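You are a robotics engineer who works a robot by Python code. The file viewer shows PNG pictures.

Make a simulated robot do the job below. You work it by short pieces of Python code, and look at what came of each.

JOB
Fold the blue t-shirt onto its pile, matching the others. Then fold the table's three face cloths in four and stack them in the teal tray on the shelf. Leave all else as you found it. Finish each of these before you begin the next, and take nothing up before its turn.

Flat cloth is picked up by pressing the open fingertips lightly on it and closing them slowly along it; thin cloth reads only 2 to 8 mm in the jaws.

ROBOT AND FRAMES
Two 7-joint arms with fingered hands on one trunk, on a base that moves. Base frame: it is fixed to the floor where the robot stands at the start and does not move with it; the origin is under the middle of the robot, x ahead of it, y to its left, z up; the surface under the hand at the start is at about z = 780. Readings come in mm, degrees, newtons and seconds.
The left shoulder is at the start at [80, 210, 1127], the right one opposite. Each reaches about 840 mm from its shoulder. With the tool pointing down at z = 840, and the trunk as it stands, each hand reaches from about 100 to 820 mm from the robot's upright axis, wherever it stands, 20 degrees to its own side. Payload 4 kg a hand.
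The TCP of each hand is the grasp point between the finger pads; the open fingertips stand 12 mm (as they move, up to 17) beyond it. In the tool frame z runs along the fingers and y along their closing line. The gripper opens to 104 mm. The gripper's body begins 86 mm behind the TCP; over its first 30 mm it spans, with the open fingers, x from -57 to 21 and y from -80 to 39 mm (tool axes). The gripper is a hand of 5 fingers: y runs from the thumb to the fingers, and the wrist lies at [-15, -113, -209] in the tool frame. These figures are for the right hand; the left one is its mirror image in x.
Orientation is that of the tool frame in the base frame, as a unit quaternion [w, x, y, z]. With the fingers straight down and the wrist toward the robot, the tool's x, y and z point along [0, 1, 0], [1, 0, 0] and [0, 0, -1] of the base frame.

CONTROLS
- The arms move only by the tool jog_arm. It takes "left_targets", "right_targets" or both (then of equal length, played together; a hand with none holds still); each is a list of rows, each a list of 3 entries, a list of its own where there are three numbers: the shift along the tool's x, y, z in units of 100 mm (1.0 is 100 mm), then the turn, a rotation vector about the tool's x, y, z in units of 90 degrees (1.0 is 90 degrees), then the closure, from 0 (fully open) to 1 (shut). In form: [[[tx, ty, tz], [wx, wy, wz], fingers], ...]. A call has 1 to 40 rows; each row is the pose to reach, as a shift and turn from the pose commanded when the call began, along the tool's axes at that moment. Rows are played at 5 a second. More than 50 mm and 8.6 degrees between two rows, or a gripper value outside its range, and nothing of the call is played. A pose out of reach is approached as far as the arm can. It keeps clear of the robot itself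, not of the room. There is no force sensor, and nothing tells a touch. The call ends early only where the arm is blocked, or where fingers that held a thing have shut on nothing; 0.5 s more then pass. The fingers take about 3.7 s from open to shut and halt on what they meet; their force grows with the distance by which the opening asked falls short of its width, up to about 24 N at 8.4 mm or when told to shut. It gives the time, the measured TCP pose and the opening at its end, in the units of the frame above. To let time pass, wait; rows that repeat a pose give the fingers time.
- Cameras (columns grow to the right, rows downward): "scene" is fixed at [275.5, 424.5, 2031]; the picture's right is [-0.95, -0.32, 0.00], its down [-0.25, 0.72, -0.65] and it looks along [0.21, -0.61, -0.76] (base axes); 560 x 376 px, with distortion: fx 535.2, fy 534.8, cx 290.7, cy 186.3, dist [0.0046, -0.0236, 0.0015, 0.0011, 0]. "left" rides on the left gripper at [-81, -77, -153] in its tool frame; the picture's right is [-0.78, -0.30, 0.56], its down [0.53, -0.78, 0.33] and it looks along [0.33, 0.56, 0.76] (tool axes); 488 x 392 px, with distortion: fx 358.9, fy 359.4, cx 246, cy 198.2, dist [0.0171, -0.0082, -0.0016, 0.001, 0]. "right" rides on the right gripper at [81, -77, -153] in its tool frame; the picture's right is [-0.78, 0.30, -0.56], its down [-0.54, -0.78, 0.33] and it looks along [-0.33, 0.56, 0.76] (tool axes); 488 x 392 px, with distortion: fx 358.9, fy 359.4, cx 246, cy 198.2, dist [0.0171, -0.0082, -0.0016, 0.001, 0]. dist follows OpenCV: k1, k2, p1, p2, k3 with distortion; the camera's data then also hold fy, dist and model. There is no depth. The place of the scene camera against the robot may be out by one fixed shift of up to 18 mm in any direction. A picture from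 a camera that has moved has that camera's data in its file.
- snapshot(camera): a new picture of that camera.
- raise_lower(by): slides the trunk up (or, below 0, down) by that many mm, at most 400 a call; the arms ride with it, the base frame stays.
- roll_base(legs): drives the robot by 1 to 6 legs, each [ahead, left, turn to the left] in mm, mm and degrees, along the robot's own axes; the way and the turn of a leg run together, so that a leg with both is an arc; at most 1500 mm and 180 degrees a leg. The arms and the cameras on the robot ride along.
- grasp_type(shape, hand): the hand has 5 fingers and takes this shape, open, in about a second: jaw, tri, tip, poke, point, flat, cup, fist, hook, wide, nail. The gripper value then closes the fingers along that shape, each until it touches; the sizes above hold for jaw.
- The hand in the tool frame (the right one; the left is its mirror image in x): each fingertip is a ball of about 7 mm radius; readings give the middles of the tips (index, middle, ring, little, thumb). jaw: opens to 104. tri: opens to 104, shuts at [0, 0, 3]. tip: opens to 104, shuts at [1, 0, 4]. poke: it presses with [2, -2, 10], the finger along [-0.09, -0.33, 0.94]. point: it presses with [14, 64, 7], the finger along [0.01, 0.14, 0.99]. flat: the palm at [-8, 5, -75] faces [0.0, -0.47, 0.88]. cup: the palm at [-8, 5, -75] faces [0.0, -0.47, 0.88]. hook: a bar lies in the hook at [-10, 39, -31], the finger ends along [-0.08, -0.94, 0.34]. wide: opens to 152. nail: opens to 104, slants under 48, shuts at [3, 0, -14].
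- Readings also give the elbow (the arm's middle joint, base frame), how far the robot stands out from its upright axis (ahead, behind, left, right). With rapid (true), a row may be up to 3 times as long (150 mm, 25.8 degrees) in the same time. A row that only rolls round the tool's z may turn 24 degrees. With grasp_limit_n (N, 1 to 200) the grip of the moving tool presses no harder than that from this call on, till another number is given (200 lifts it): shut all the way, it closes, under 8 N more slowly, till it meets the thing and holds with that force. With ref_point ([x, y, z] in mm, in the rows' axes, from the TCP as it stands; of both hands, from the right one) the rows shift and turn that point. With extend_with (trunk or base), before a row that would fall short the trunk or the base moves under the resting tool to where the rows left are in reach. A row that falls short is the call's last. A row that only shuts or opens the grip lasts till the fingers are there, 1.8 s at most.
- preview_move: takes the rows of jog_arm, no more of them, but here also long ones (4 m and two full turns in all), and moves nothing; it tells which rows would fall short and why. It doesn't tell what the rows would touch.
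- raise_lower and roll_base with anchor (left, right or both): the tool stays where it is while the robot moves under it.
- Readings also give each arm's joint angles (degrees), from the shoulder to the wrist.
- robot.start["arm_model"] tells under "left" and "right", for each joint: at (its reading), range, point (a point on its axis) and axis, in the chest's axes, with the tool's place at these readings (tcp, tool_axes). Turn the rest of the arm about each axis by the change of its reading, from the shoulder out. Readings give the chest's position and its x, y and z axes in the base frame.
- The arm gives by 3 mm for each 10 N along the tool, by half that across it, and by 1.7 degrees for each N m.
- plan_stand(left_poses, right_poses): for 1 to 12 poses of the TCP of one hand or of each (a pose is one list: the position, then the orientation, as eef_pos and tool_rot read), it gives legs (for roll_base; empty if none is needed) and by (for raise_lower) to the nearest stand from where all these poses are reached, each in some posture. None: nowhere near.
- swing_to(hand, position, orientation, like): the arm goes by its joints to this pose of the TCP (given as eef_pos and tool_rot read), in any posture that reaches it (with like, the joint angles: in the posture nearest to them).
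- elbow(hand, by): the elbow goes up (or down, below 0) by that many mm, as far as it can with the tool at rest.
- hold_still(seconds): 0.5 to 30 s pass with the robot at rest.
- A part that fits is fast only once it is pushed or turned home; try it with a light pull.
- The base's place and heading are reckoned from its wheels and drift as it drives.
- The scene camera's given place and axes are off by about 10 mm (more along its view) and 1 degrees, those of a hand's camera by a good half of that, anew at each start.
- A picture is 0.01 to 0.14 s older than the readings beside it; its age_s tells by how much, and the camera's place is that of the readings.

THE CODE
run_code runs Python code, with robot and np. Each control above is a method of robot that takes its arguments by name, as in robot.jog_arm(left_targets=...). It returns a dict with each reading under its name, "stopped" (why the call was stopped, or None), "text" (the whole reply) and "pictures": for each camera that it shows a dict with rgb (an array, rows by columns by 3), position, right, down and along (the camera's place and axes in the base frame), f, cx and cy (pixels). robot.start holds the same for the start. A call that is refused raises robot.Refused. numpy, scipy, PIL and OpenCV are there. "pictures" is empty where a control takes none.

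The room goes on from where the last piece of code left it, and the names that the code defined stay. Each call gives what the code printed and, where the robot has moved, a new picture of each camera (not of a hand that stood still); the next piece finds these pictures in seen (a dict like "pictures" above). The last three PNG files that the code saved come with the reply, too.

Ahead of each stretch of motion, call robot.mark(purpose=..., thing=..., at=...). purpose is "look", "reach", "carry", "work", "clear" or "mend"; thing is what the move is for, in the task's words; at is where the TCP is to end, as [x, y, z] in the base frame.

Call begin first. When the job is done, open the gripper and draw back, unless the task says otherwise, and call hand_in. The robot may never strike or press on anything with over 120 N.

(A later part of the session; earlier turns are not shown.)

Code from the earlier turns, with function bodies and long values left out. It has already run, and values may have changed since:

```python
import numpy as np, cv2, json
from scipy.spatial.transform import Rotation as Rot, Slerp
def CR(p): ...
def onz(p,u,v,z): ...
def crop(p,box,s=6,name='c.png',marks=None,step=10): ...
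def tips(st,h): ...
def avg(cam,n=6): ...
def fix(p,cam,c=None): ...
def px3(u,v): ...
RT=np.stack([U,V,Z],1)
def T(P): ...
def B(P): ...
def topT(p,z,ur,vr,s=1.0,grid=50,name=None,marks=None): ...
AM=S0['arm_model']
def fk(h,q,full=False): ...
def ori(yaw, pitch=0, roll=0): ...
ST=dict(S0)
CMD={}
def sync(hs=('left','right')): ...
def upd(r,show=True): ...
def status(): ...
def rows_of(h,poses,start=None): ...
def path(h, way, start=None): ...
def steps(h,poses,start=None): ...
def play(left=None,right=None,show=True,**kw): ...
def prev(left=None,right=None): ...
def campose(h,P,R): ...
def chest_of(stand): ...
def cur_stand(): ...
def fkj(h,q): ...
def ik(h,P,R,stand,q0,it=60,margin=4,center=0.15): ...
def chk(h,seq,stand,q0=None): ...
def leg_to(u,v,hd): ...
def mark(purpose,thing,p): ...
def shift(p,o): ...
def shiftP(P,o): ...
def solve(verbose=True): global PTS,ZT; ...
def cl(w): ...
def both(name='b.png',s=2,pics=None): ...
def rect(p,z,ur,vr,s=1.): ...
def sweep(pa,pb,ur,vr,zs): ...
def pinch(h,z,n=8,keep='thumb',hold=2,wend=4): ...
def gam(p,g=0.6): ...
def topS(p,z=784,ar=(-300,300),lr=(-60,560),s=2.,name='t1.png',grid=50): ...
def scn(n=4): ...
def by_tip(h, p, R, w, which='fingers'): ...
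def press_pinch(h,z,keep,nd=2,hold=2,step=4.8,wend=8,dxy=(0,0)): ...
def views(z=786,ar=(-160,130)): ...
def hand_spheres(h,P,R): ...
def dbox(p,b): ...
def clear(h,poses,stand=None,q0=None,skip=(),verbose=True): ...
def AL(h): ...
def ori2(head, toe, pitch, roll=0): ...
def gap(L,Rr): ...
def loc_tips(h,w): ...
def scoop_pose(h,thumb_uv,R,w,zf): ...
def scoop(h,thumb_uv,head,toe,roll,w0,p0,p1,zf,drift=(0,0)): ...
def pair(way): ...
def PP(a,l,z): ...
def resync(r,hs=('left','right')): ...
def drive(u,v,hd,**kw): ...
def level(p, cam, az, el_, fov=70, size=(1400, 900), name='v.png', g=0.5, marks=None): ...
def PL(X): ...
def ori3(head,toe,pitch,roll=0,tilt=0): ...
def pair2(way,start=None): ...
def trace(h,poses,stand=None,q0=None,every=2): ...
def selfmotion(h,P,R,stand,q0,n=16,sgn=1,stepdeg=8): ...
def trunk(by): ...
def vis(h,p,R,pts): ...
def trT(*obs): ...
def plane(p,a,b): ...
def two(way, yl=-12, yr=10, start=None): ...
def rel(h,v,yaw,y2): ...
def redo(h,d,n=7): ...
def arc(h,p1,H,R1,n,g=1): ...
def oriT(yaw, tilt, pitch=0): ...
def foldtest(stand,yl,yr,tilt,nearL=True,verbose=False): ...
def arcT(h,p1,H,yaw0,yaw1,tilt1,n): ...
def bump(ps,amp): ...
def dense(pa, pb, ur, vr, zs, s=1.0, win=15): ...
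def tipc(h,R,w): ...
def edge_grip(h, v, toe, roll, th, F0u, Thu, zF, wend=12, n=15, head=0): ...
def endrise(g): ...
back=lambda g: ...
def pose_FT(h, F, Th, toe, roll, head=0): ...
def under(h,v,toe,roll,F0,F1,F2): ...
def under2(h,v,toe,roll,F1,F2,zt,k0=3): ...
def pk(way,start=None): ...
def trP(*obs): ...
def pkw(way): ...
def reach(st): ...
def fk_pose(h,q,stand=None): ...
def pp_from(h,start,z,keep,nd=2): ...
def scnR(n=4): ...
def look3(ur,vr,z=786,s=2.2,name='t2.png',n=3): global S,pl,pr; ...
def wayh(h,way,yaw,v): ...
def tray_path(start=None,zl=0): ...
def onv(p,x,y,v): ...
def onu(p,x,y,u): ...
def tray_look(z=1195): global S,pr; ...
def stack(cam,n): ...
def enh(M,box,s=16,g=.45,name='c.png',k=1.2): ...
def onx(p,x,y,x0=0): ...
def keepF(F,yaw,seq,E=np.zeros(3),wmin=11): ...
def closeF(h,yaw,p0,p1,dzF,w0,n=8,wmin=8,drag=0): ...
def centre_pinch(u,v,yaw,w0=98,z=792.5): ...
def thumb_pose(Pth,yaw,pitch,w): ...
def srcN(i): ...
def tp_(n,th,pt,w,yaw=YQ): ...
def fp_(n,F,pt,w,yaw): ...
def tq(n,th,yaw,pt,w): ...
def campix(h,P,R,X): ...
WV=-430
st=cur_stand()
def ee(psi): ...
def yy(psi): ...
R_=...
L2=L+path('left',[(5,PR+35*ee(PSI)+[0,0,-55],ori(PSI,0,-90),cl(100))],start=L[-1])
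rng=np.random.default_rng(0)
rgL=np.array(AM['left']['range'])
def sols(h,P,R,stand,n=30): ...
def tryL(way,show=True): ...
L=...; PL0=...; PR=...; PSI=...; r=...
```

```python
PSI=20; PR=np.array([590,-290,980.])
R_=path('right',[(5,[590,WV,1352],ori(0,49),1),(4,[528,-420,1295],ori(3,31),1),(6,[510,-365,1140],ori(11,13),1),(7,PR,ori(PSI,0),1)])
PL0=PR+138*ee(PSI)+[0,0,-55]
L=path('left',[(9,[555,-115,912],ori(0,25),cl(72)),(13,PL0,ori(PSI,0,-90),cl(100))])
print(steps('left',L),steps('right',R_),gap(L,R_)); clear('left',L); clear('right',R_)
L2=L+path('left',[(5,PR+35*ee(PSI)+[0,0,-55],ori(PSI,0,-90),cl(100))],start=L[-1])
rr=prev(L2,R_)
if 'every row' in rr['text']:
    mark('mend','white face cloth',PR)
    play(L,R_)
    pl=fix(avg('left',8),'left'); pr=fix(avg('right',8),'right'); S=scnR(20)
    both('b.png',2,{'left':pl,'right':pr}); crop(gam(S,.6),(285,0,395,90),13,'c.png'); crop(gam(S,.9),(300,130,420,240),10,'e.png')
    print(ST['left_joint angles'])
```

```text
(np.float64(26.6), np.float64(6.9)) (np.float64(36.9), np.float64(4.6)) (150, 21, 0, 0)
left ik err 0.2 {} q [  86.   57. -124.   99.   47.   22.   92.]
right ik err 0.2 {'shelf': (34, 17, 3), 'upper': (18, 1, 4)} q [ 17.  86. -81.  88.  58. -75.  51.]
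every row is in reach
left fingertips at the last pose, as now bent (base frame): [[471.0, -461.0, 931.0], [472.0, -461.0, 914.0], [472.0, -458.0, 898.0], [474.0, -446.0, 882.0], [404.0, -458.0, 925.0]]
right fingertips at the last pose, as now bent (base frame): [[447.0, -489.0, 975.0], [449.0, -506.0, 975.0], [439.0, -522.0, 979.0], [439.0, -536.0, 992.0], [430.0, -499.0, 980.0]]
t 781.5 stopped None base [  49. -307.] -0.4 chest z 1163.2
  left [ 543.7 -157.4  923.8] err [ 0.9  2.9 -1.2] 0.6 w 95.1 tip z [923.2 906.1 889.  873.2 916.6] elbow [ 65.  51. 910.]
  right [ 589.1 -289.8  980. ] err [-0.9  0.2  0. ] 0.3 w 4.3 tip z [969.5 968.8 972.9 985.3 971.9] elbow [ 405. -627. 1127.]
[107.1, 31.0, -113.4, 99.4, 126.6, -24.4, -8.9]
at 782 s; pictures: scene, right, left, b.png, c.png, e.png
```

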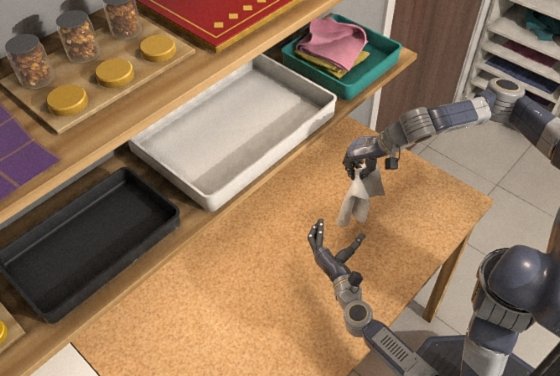

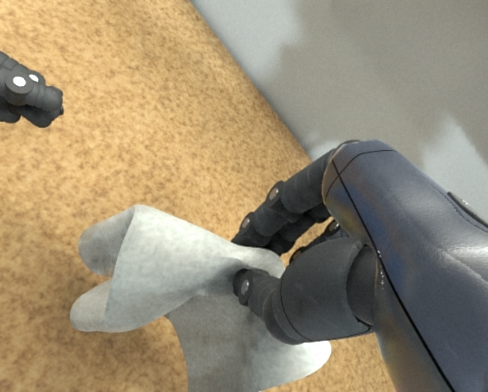

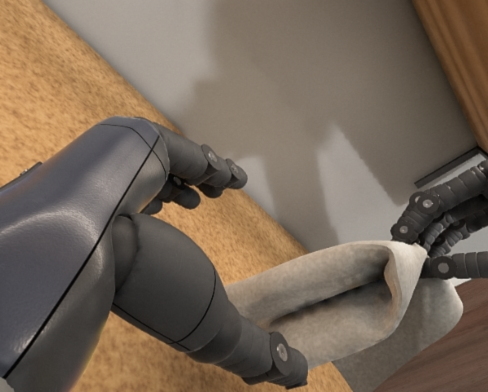

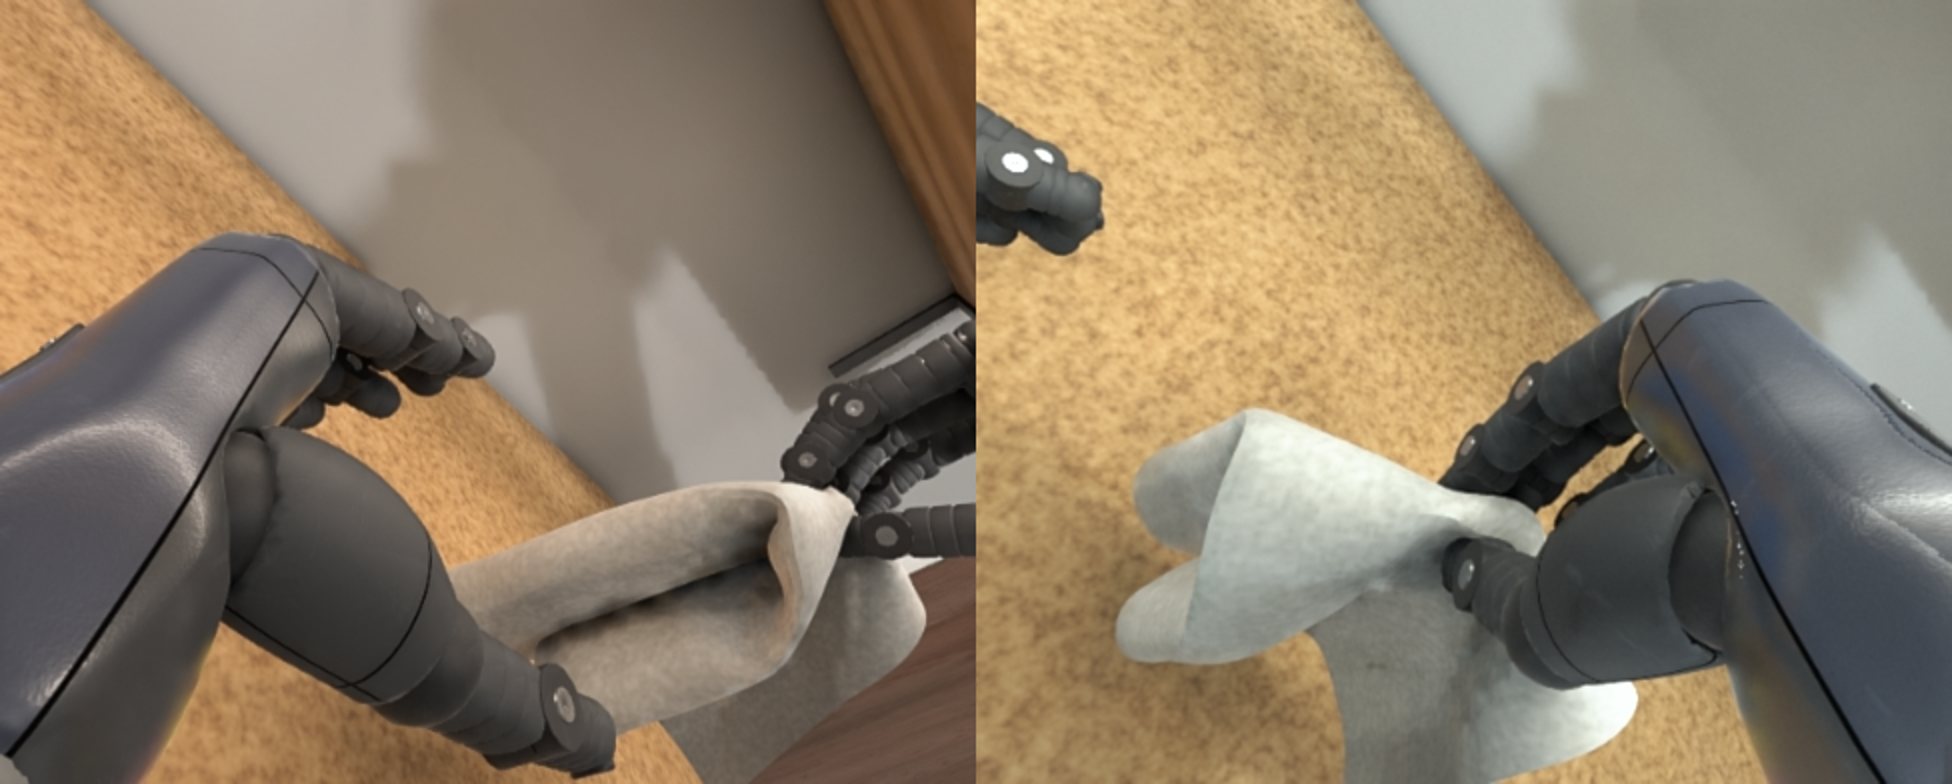

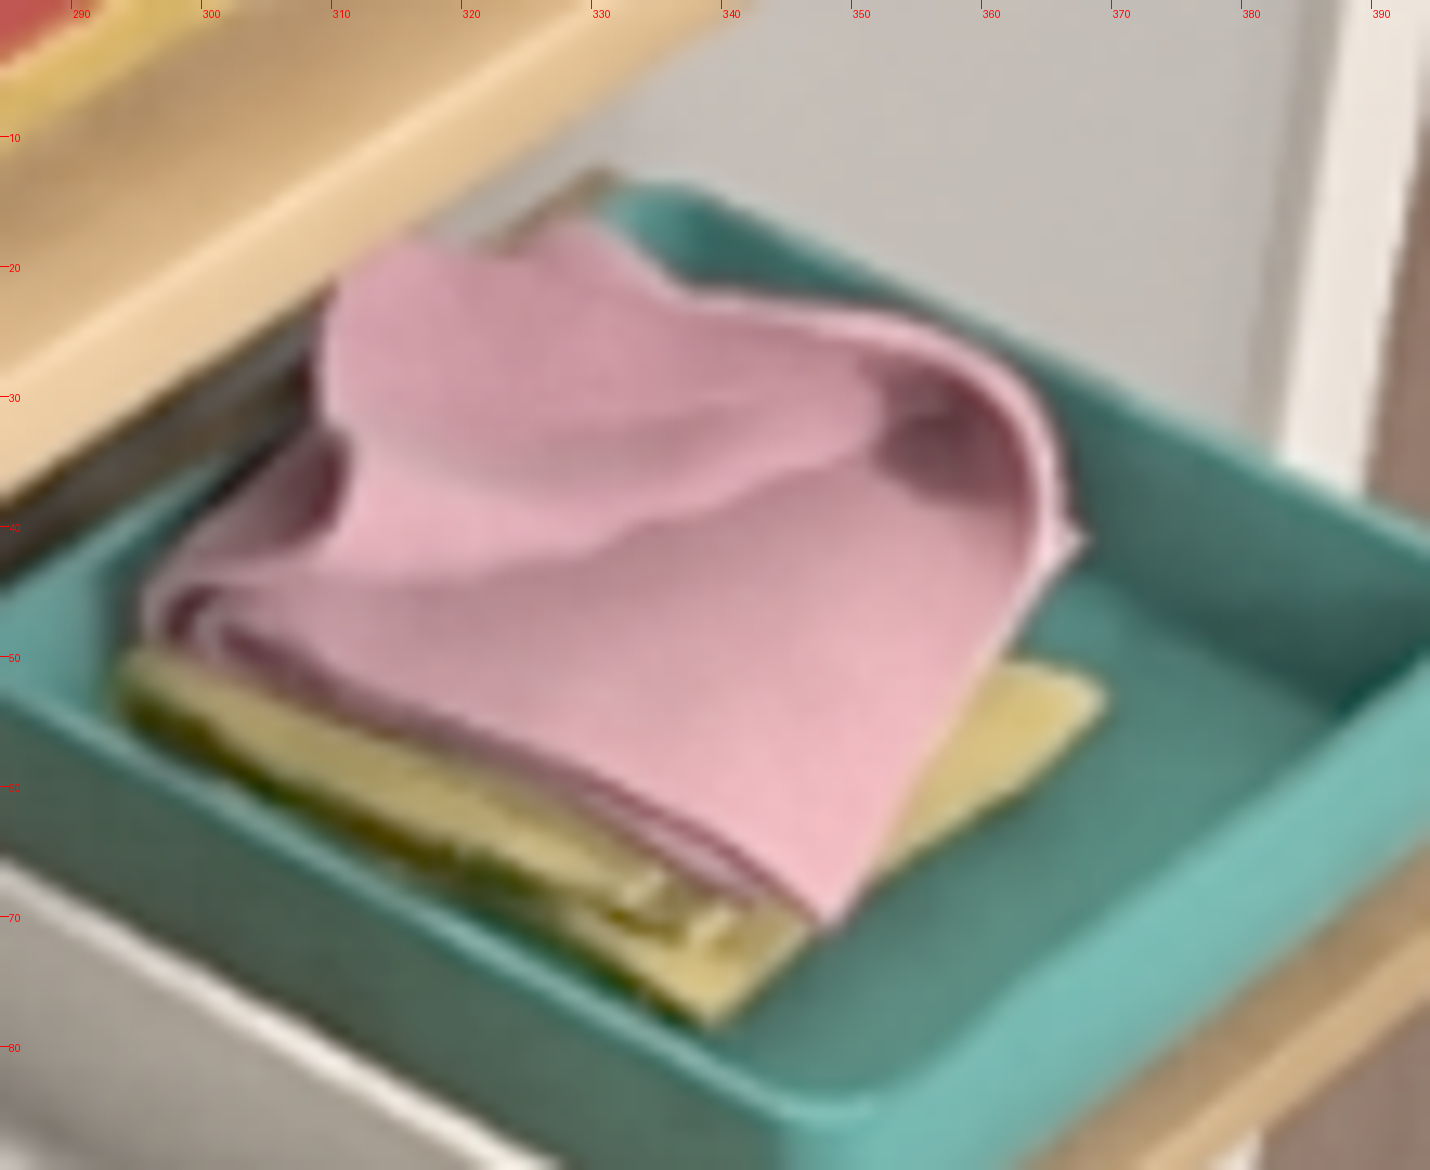

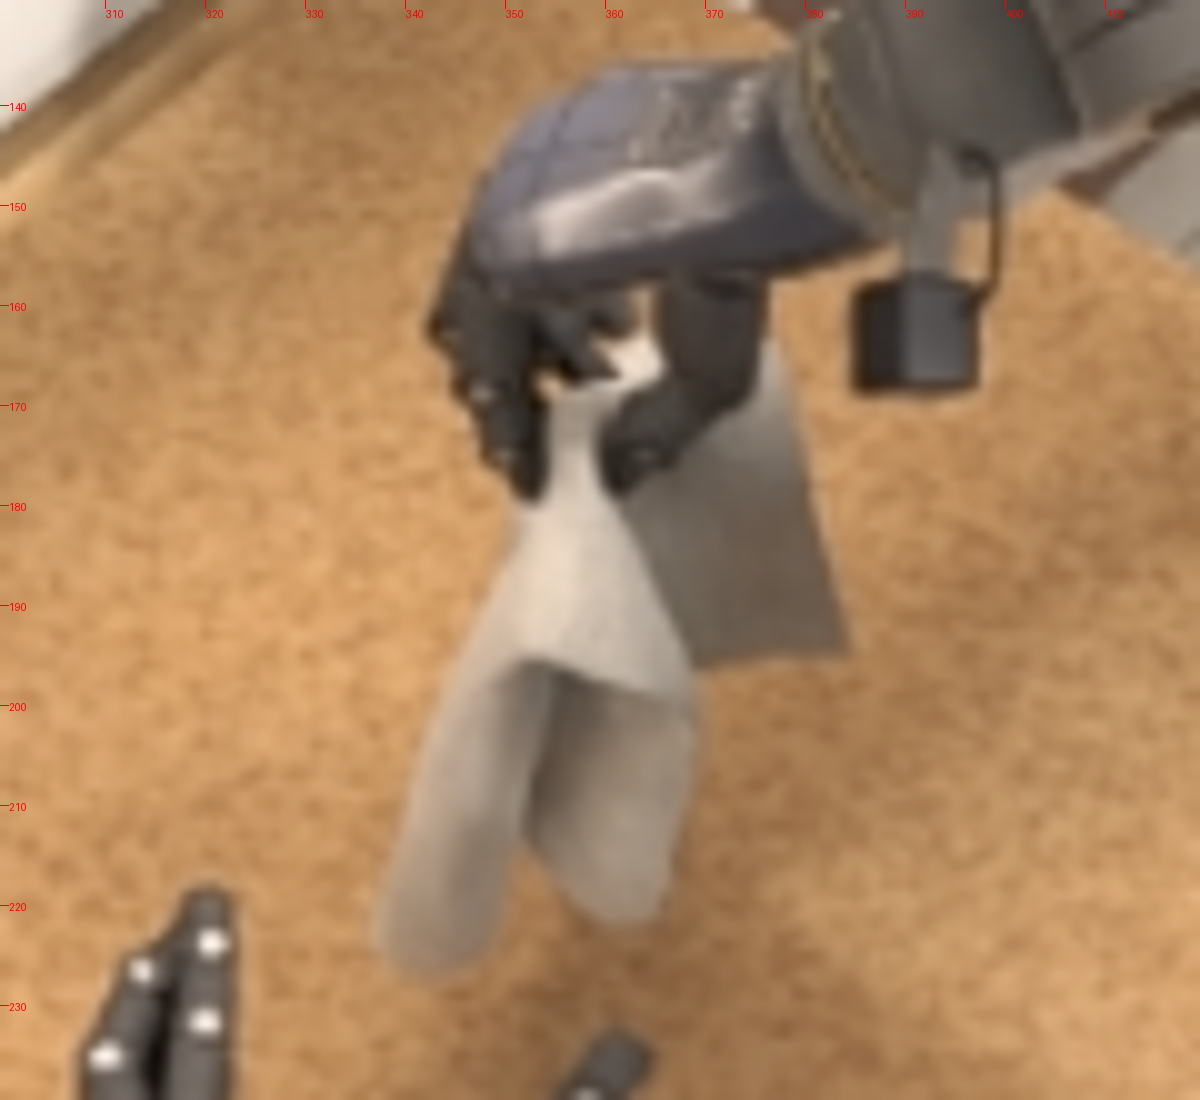

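```python
def loc(X):
    d=np.array(X)-PR; return (round(d@ee(PSI)),round(d@yy(PSI)),round(d[2]))
for nm,ob in [('kinkL',((S,352,195.5),(pr,135,206),(pl,388,249))),('kinkR',((S,368,199),(pr,106,325),(pl,396,326))),('cornerF',((S,342,226),(pr,81,247))),('cornerT',((S,362,221.5),(pr,71,315))),
              ('ridge far end',((S,376.5,164),(pr,330,352),(pl,462,308))),('mid low',((S,352,213),(pl,268,322)))]:
    X,e=trT(*ob); print(nm,X,e,loc(X))
print('far low corner',[loc(T(onz(S,384.5,195,z))) for z in (850,865,880)])
crop(gam(pl,.7),(200,200,488,392),6,'d.png',step=20)
crop(gam(pr,.9),(50,180,350,392),6,'e.png',step=20)
print(ST['right_fingertips'])
```

```text
kinkL [ 564.2 -229.9  978.7] [1.1 2.8 2.2] (65, -4, -1)
kinkR [ 531.8 -262.1  956.5] [3.1 3.6 0.7] (46, -45, -24)
cornerF [ 578.  -220.8  840.4] [0.4 0.4] (69, 12, -140)
cornerT [ 536.9 -253.8  865.1] [0.6 0.6] (52, -38, -115)
ridge far end [ 578.  -348.8  993.2] [3.4 9.1 6.4] (-51, -31, 13)
mid low [ 575.6 -258.2  865.2] [0.3 0.3] (35, -3, -115)
far low corner [(-72, -67, -130), (-60, -68, -115), (-47, -70, -100)]
[[4.2, 10.2, 3.5], [-11.2, 11.9, 4.2], [-28.2, 5.1, 0.0], [-42.3, 7.0, -12.4], [-4.4, -4.7, 1.1]]
at 782 s; pictures: d.png, e.png
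```

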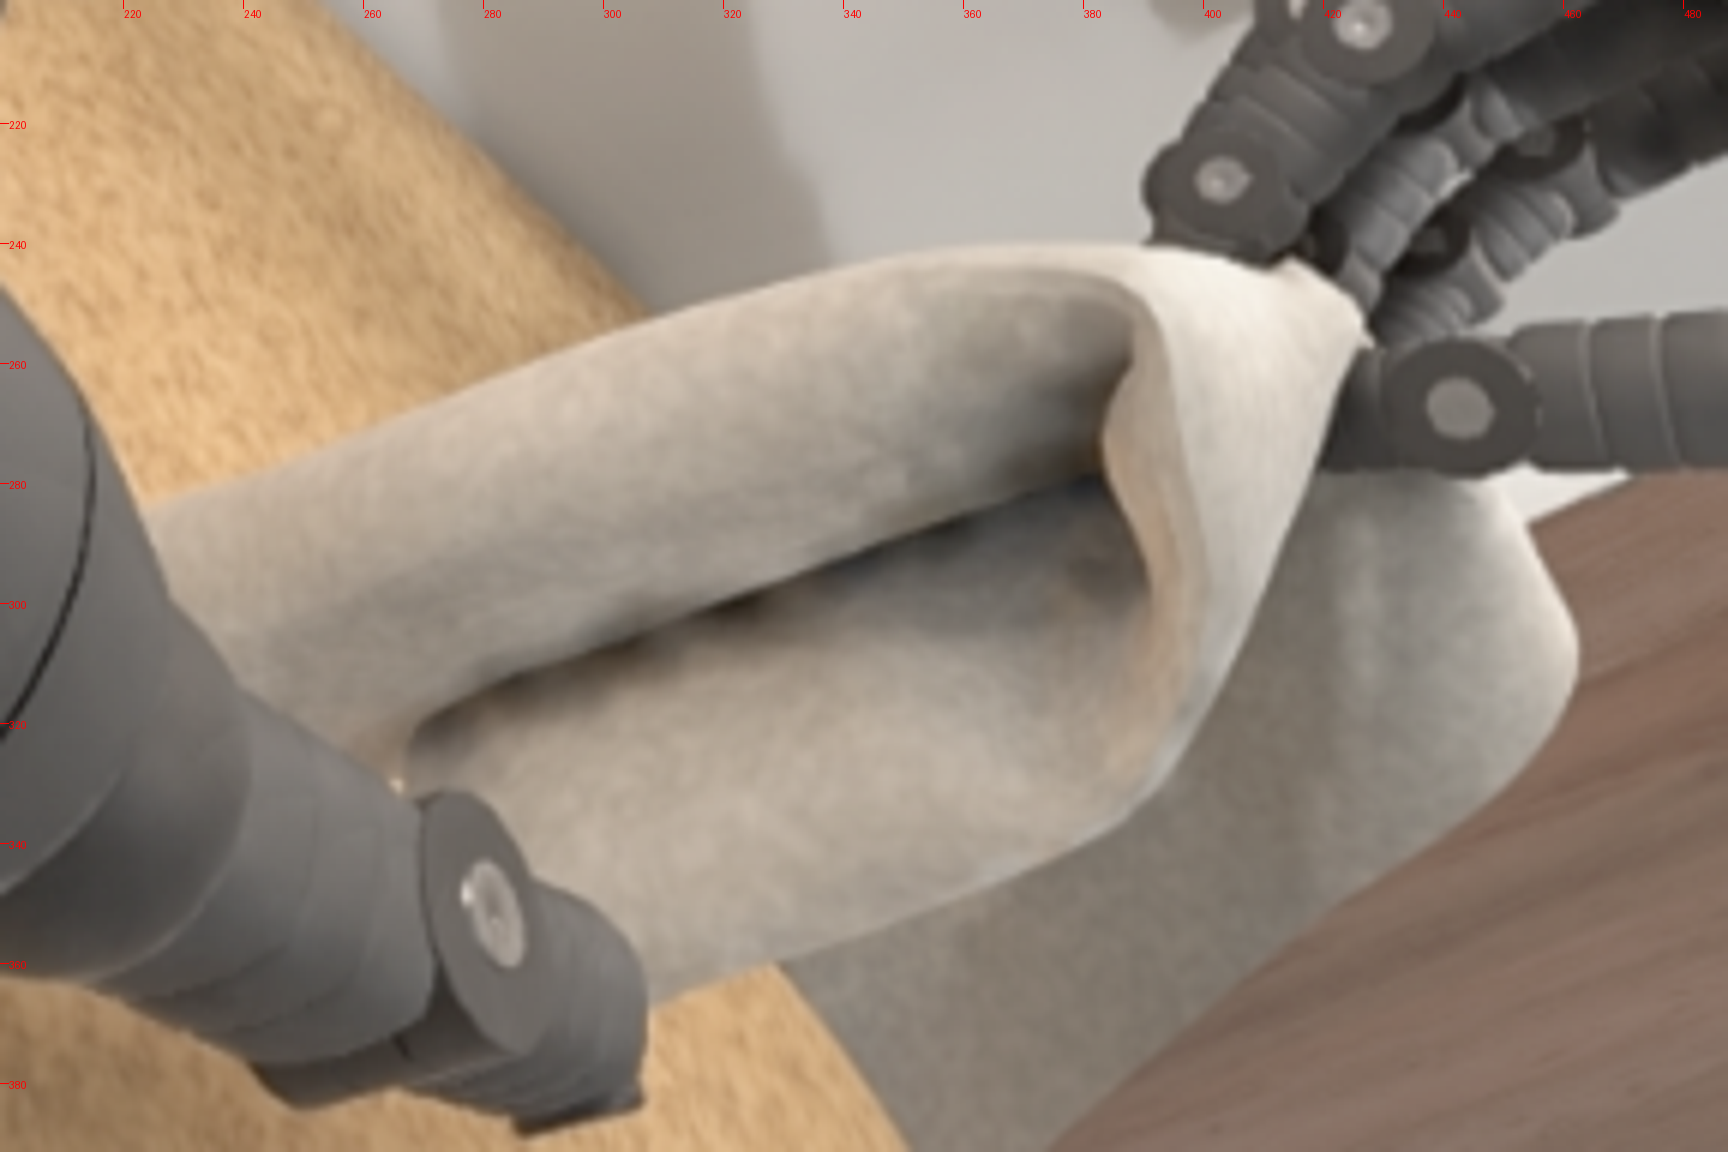

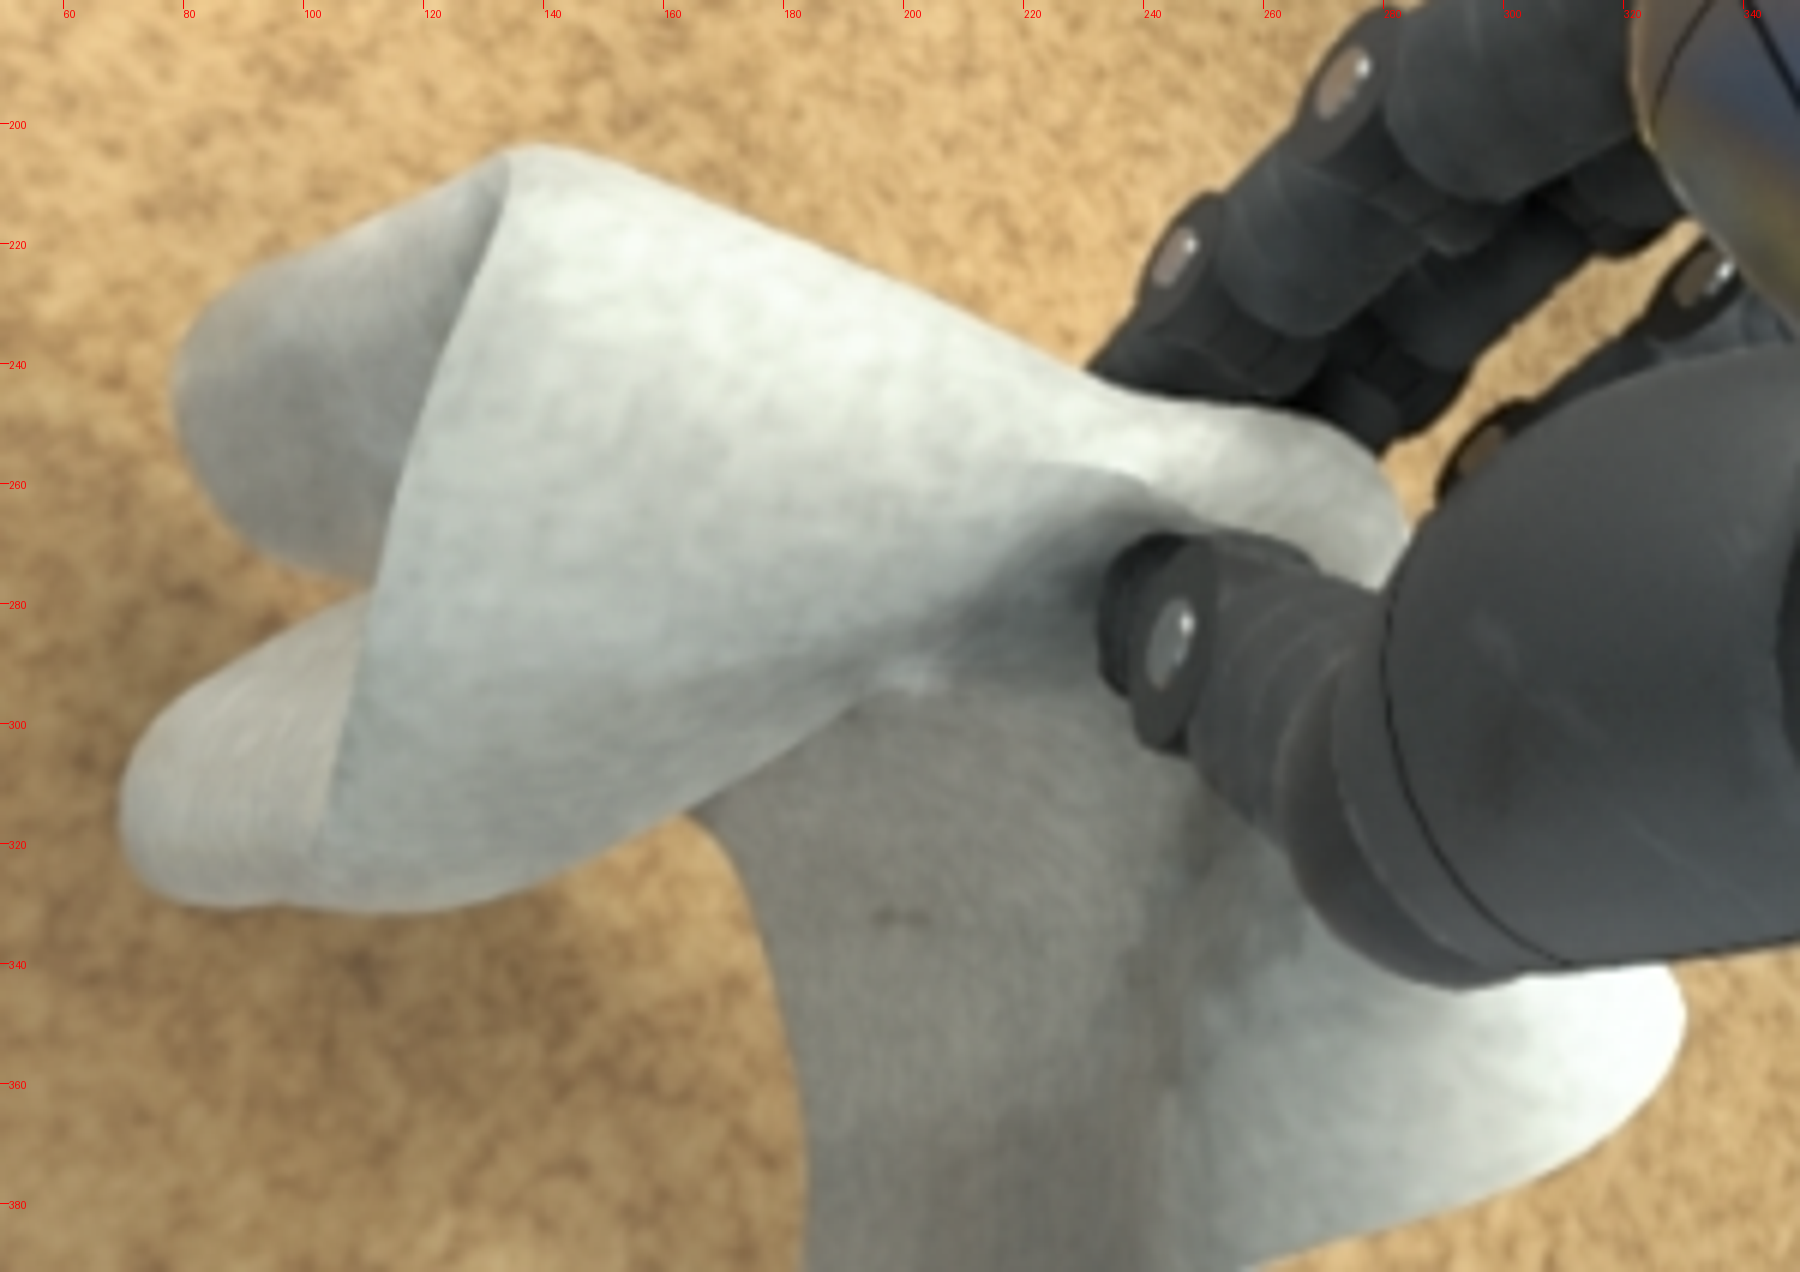

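```python
def rotz_tool(R,a): return R@Rot.from_euler('z',a,degrees=True).as_matrix()
psiR=5   # the right hand yaws the cloth a little toward the left hand
def W(e,y,z,psi=psiR): return PR+e*ee(psi)+y*yy(psi)+np.array([0,0,z])
psiL=psiR+17.5
R0=ori(psiL,0,-90)
for a in (27,-27): print(a,(RT.T@rotz_tool(R0,a)[:,1]).round(2))
sg=27 if (RT.T@rotz_tool(R0,27)[:,1])[2]<0 else -27
EL=np.array([0.9,2.9,-1.2])   # the left arm's offset here
def Lp(e,y,z,roll,w): return (W(e,y,z)-EL,rotz_tool(R0,np.sign(sg)*roll),cl(w))
Rr=path('right',[(5,PR,ori(psiR,0),1)])
La=path('left',[(7,*Lp(105,-31,-56,27,104)),(6,*Lp(32,-9,-56,27,104))])
Lc=path('left',[(6,*Lp(31.5,-11,-56,27,70)),(4,*Lp(32,-8,-59,27,50)),(8,*Lp(36,2,-68,8,10)),(2,*Lp(36,2,-68,4,0)),(2,*Lp(36,2,-68,4,0))],start=La[-1])
print(steps('left',La+Lc),gap(La+Lc,Rr)); clear('left',La+Lc)
rr=prev(La+Lc,Rr)
```

```text
27 [0.82 0.34 0.45]
-27 [ 0.82  0.34 -0.45]
(np.float64(17.4), np.float64(3.9)) (65, 12, 7, 7)
left ik err 0.2 {} q [  74.   32. -107.   95.   85.    4.   40.]
every row is in reach
left fingertips at the last pose, as now bent (base frame): [[500.0, -464.0, 915.0], [503.0, -463.0, 898.0], [502.0, -459.0, 881.0], [500.0, -442.0, 866.0], [389.0, -462.0, 917.0]]
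right fingertips at the last pose, as now bent (base frame): [[446.0, -492.0, 976.0], [442.0, -508.0, 976.0], [430.0, -522.0, 980.0], [428.0, -536.0, 992.0], [428.0, -496.0, 979.0]]
at 783 s; pictures: scene
```

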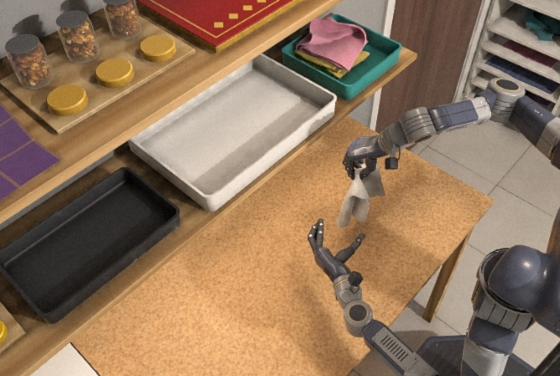

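```python
mark('reach','white face cloth',W(36,2,-68))
play(La,Rr)
pl=fix(avg('left',8),'left'); pr=fix(avg('right',8),'right'); S=scnR(12)
both('b.png',2,{'left':pl,'right':pr}); crop(gam(S,.9),(310,140,420,250),11,'e.png')
```

```text
t 787.0 stopped None base [  49. -307.] -0.4 chest z 1163.2
  left [ 578.7 -258.5  924.6] err [ 1.3  3.3 -0.6] 0.6 w 100.6 tip z [897.9 881.4 865.9 853.2 944.4] elbow [ 249.  144. 1034.]
  right [ 589.5 -290.   980. ] err [-0.5  0.   0. ] 0.3 w 4.2 tip z [969.5 969.4 973.  985.3 972.4] elbow [ 413. -604. 1130.]
at 787 s; pictures: scene, right, left, b.png, e.png
```

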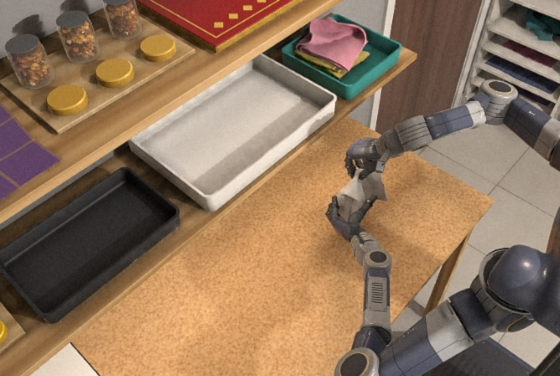

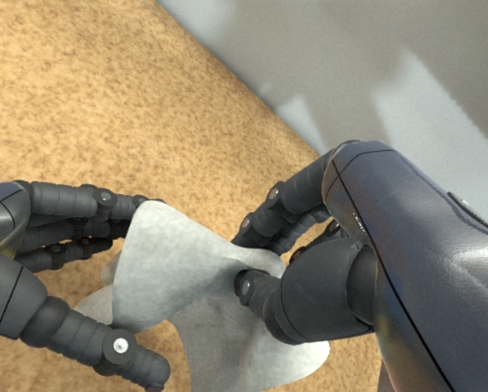

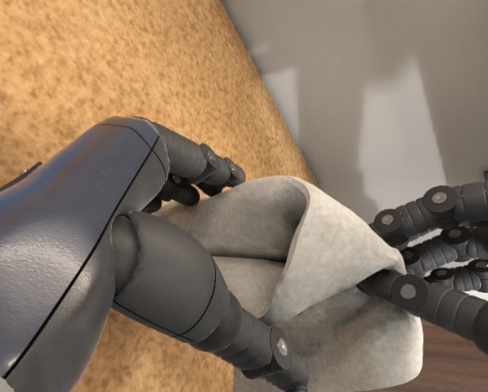

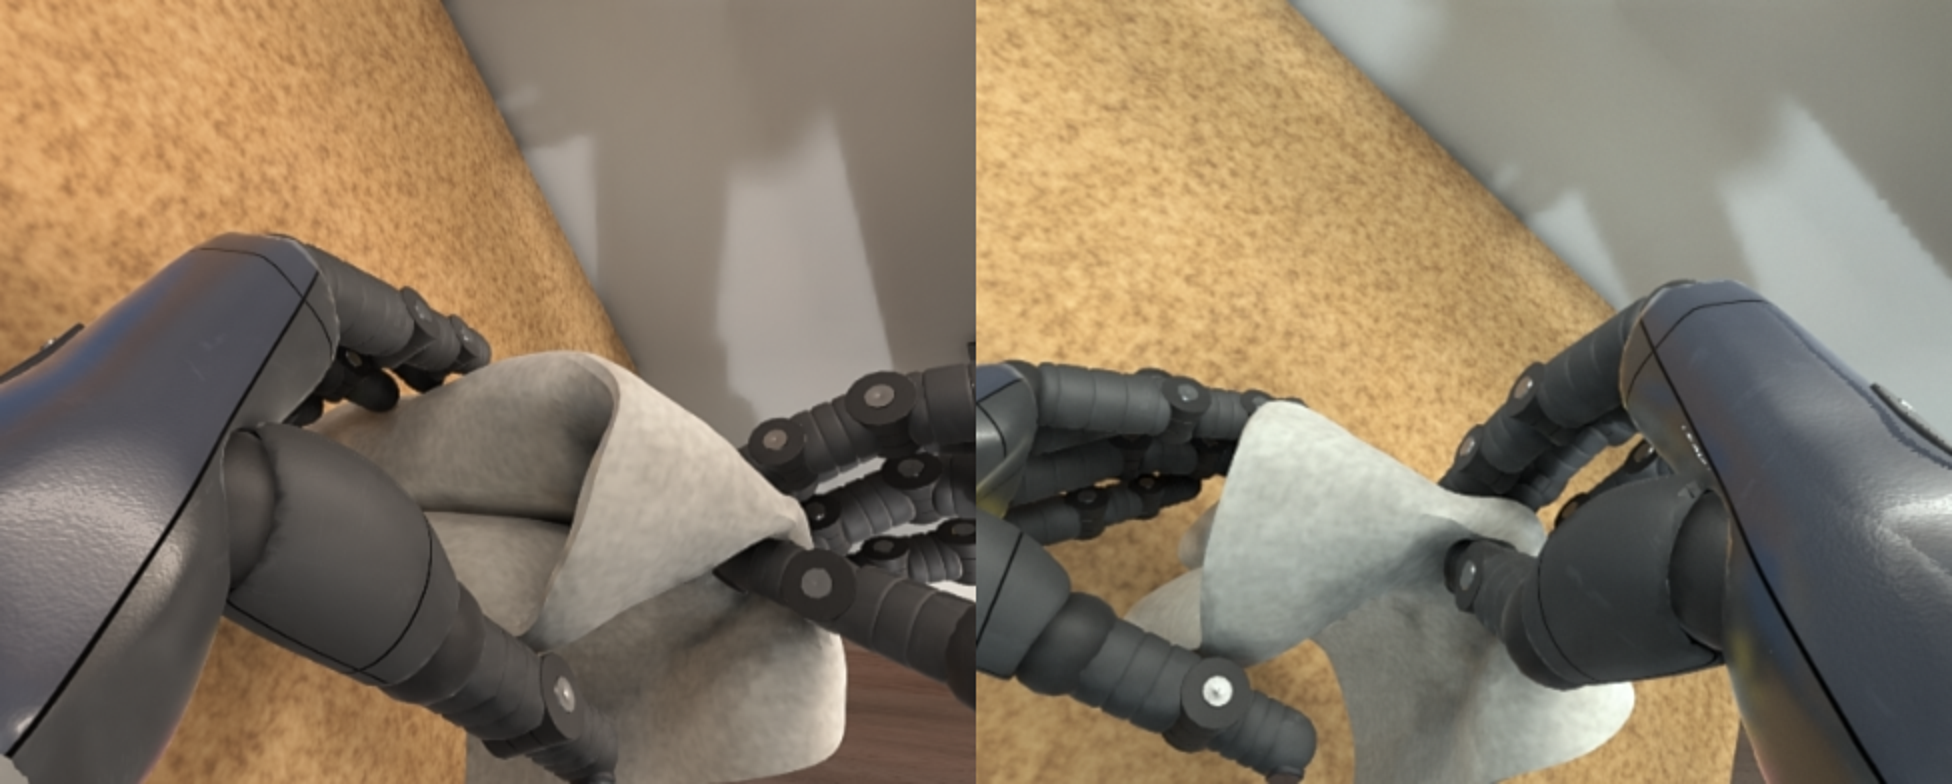

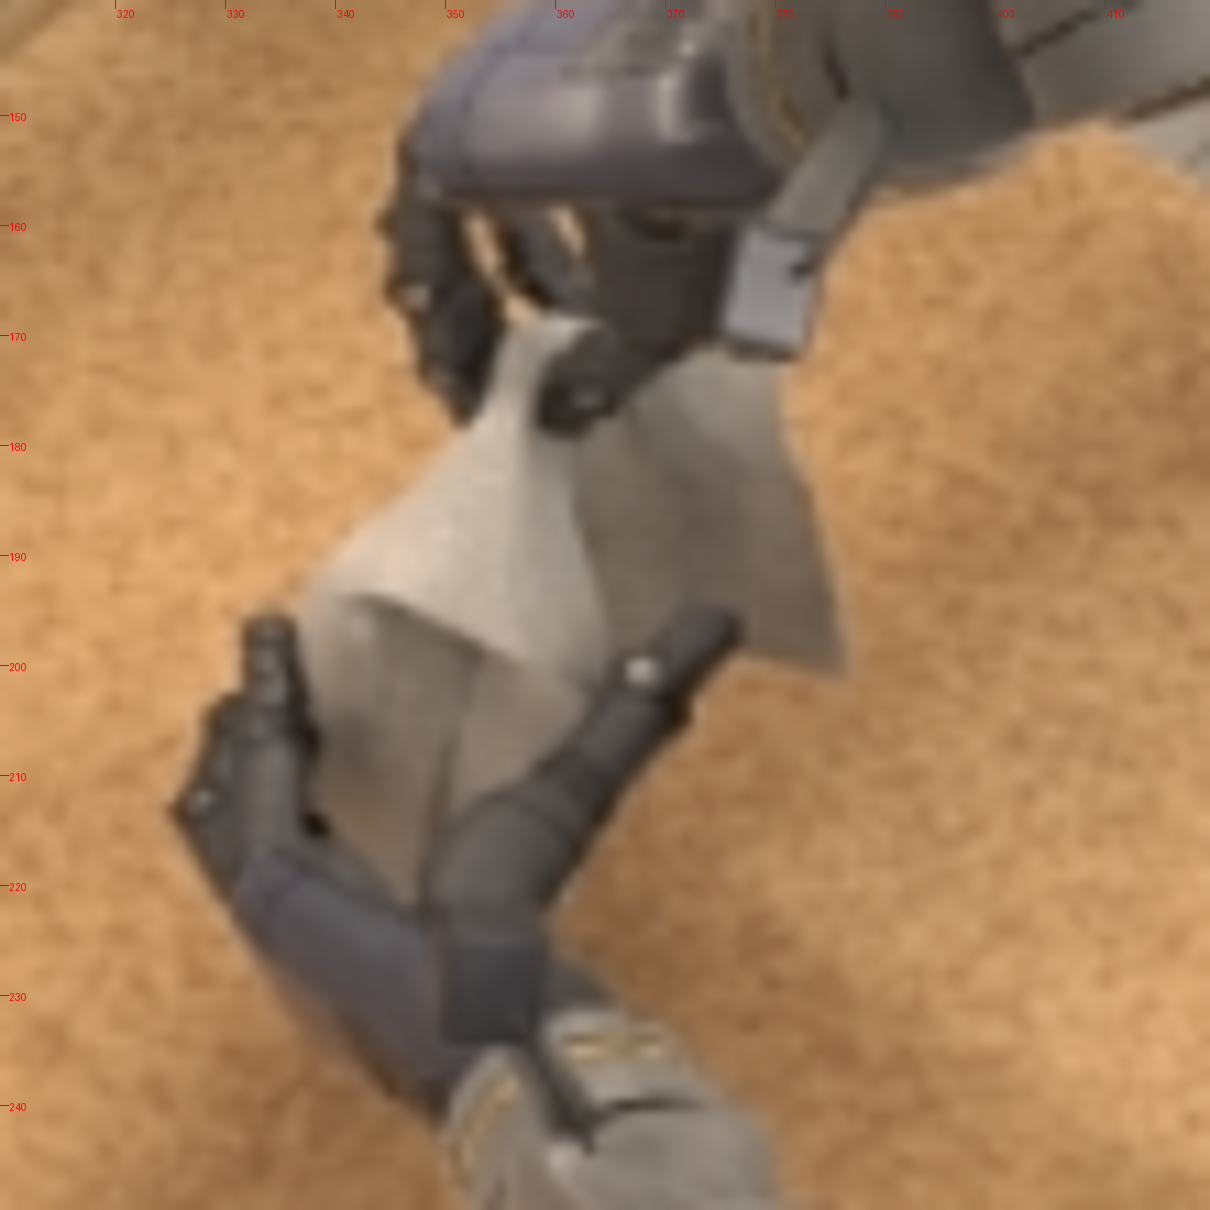

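```python
PLc=np.array(ST['left_eef_pos']) if 'left_eef_pos' in ST else None
print([k for k in ST if k.startswith('left')])
Pq_,Rq_=CMD['left']; Pact=B(T(Pq_)+np.array([1.3,3.3,-0.6]))
def inL(X): return (Rq_.T@(B(X)-Pact)).round()
def loc(X,psi=psiR):
    d=np.array(X)-PR; return (round(d@ee(psi)),round(d@yy(psi)),round(d[2]))
for nm,ob in [('kinkL',((S,341,193.5),(pr,141,204),(pl,305,187))),('kinkR',((S,362.5,202),(pr,113,325),(pl,270,316)))]:
    X,e=trT(*ob); print(nm,e,loc(X),inL(X))
for nm,px in dict(F=(103,270),Tc=(76,308)).items():
    print(nm,[(loc(T(onz(pr,*px,z))),inL(T(onz(pr,*px,z))).tolist()) for z in (840,852,865)])
crop(gam(pl,.7),(130,130,430,392),6,'d.png',step=20)
crop(gam(pr,.9),(0,160,300,392),6,'e.png',step=20)
```

```text
['left_eef_pos', 'left_tool_rot', 'left_width', 'left_shape', 'left_fingertips', 'left_joint angles', 'left_elbow', "left joints allow a turn about the tool's z of"]
kinkL [2.8 0.3 2.5] (62, 9, -15) [-48.   4. -23.]
kinkR [1.9 1.5 0.7] (44, -45, -29) [ -9. -40. -22.]
F [((46, 4, -140), [68.0, 53.0, -9.0]), ((48, 1, -128), [59.0, 45.0, -12.0]), ((49, -3, -115), [48.0, 36.0, -14.0])]
Tc [((49, -29, -140), [82.0, 25.0, -22.0]), ((50, -31, -128), [72.0, 19.0, -24.0]), ((52, -33, -115), [61.0, 11.0, -26.0])]
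at 787 s; pictures: d.png, e.png
```

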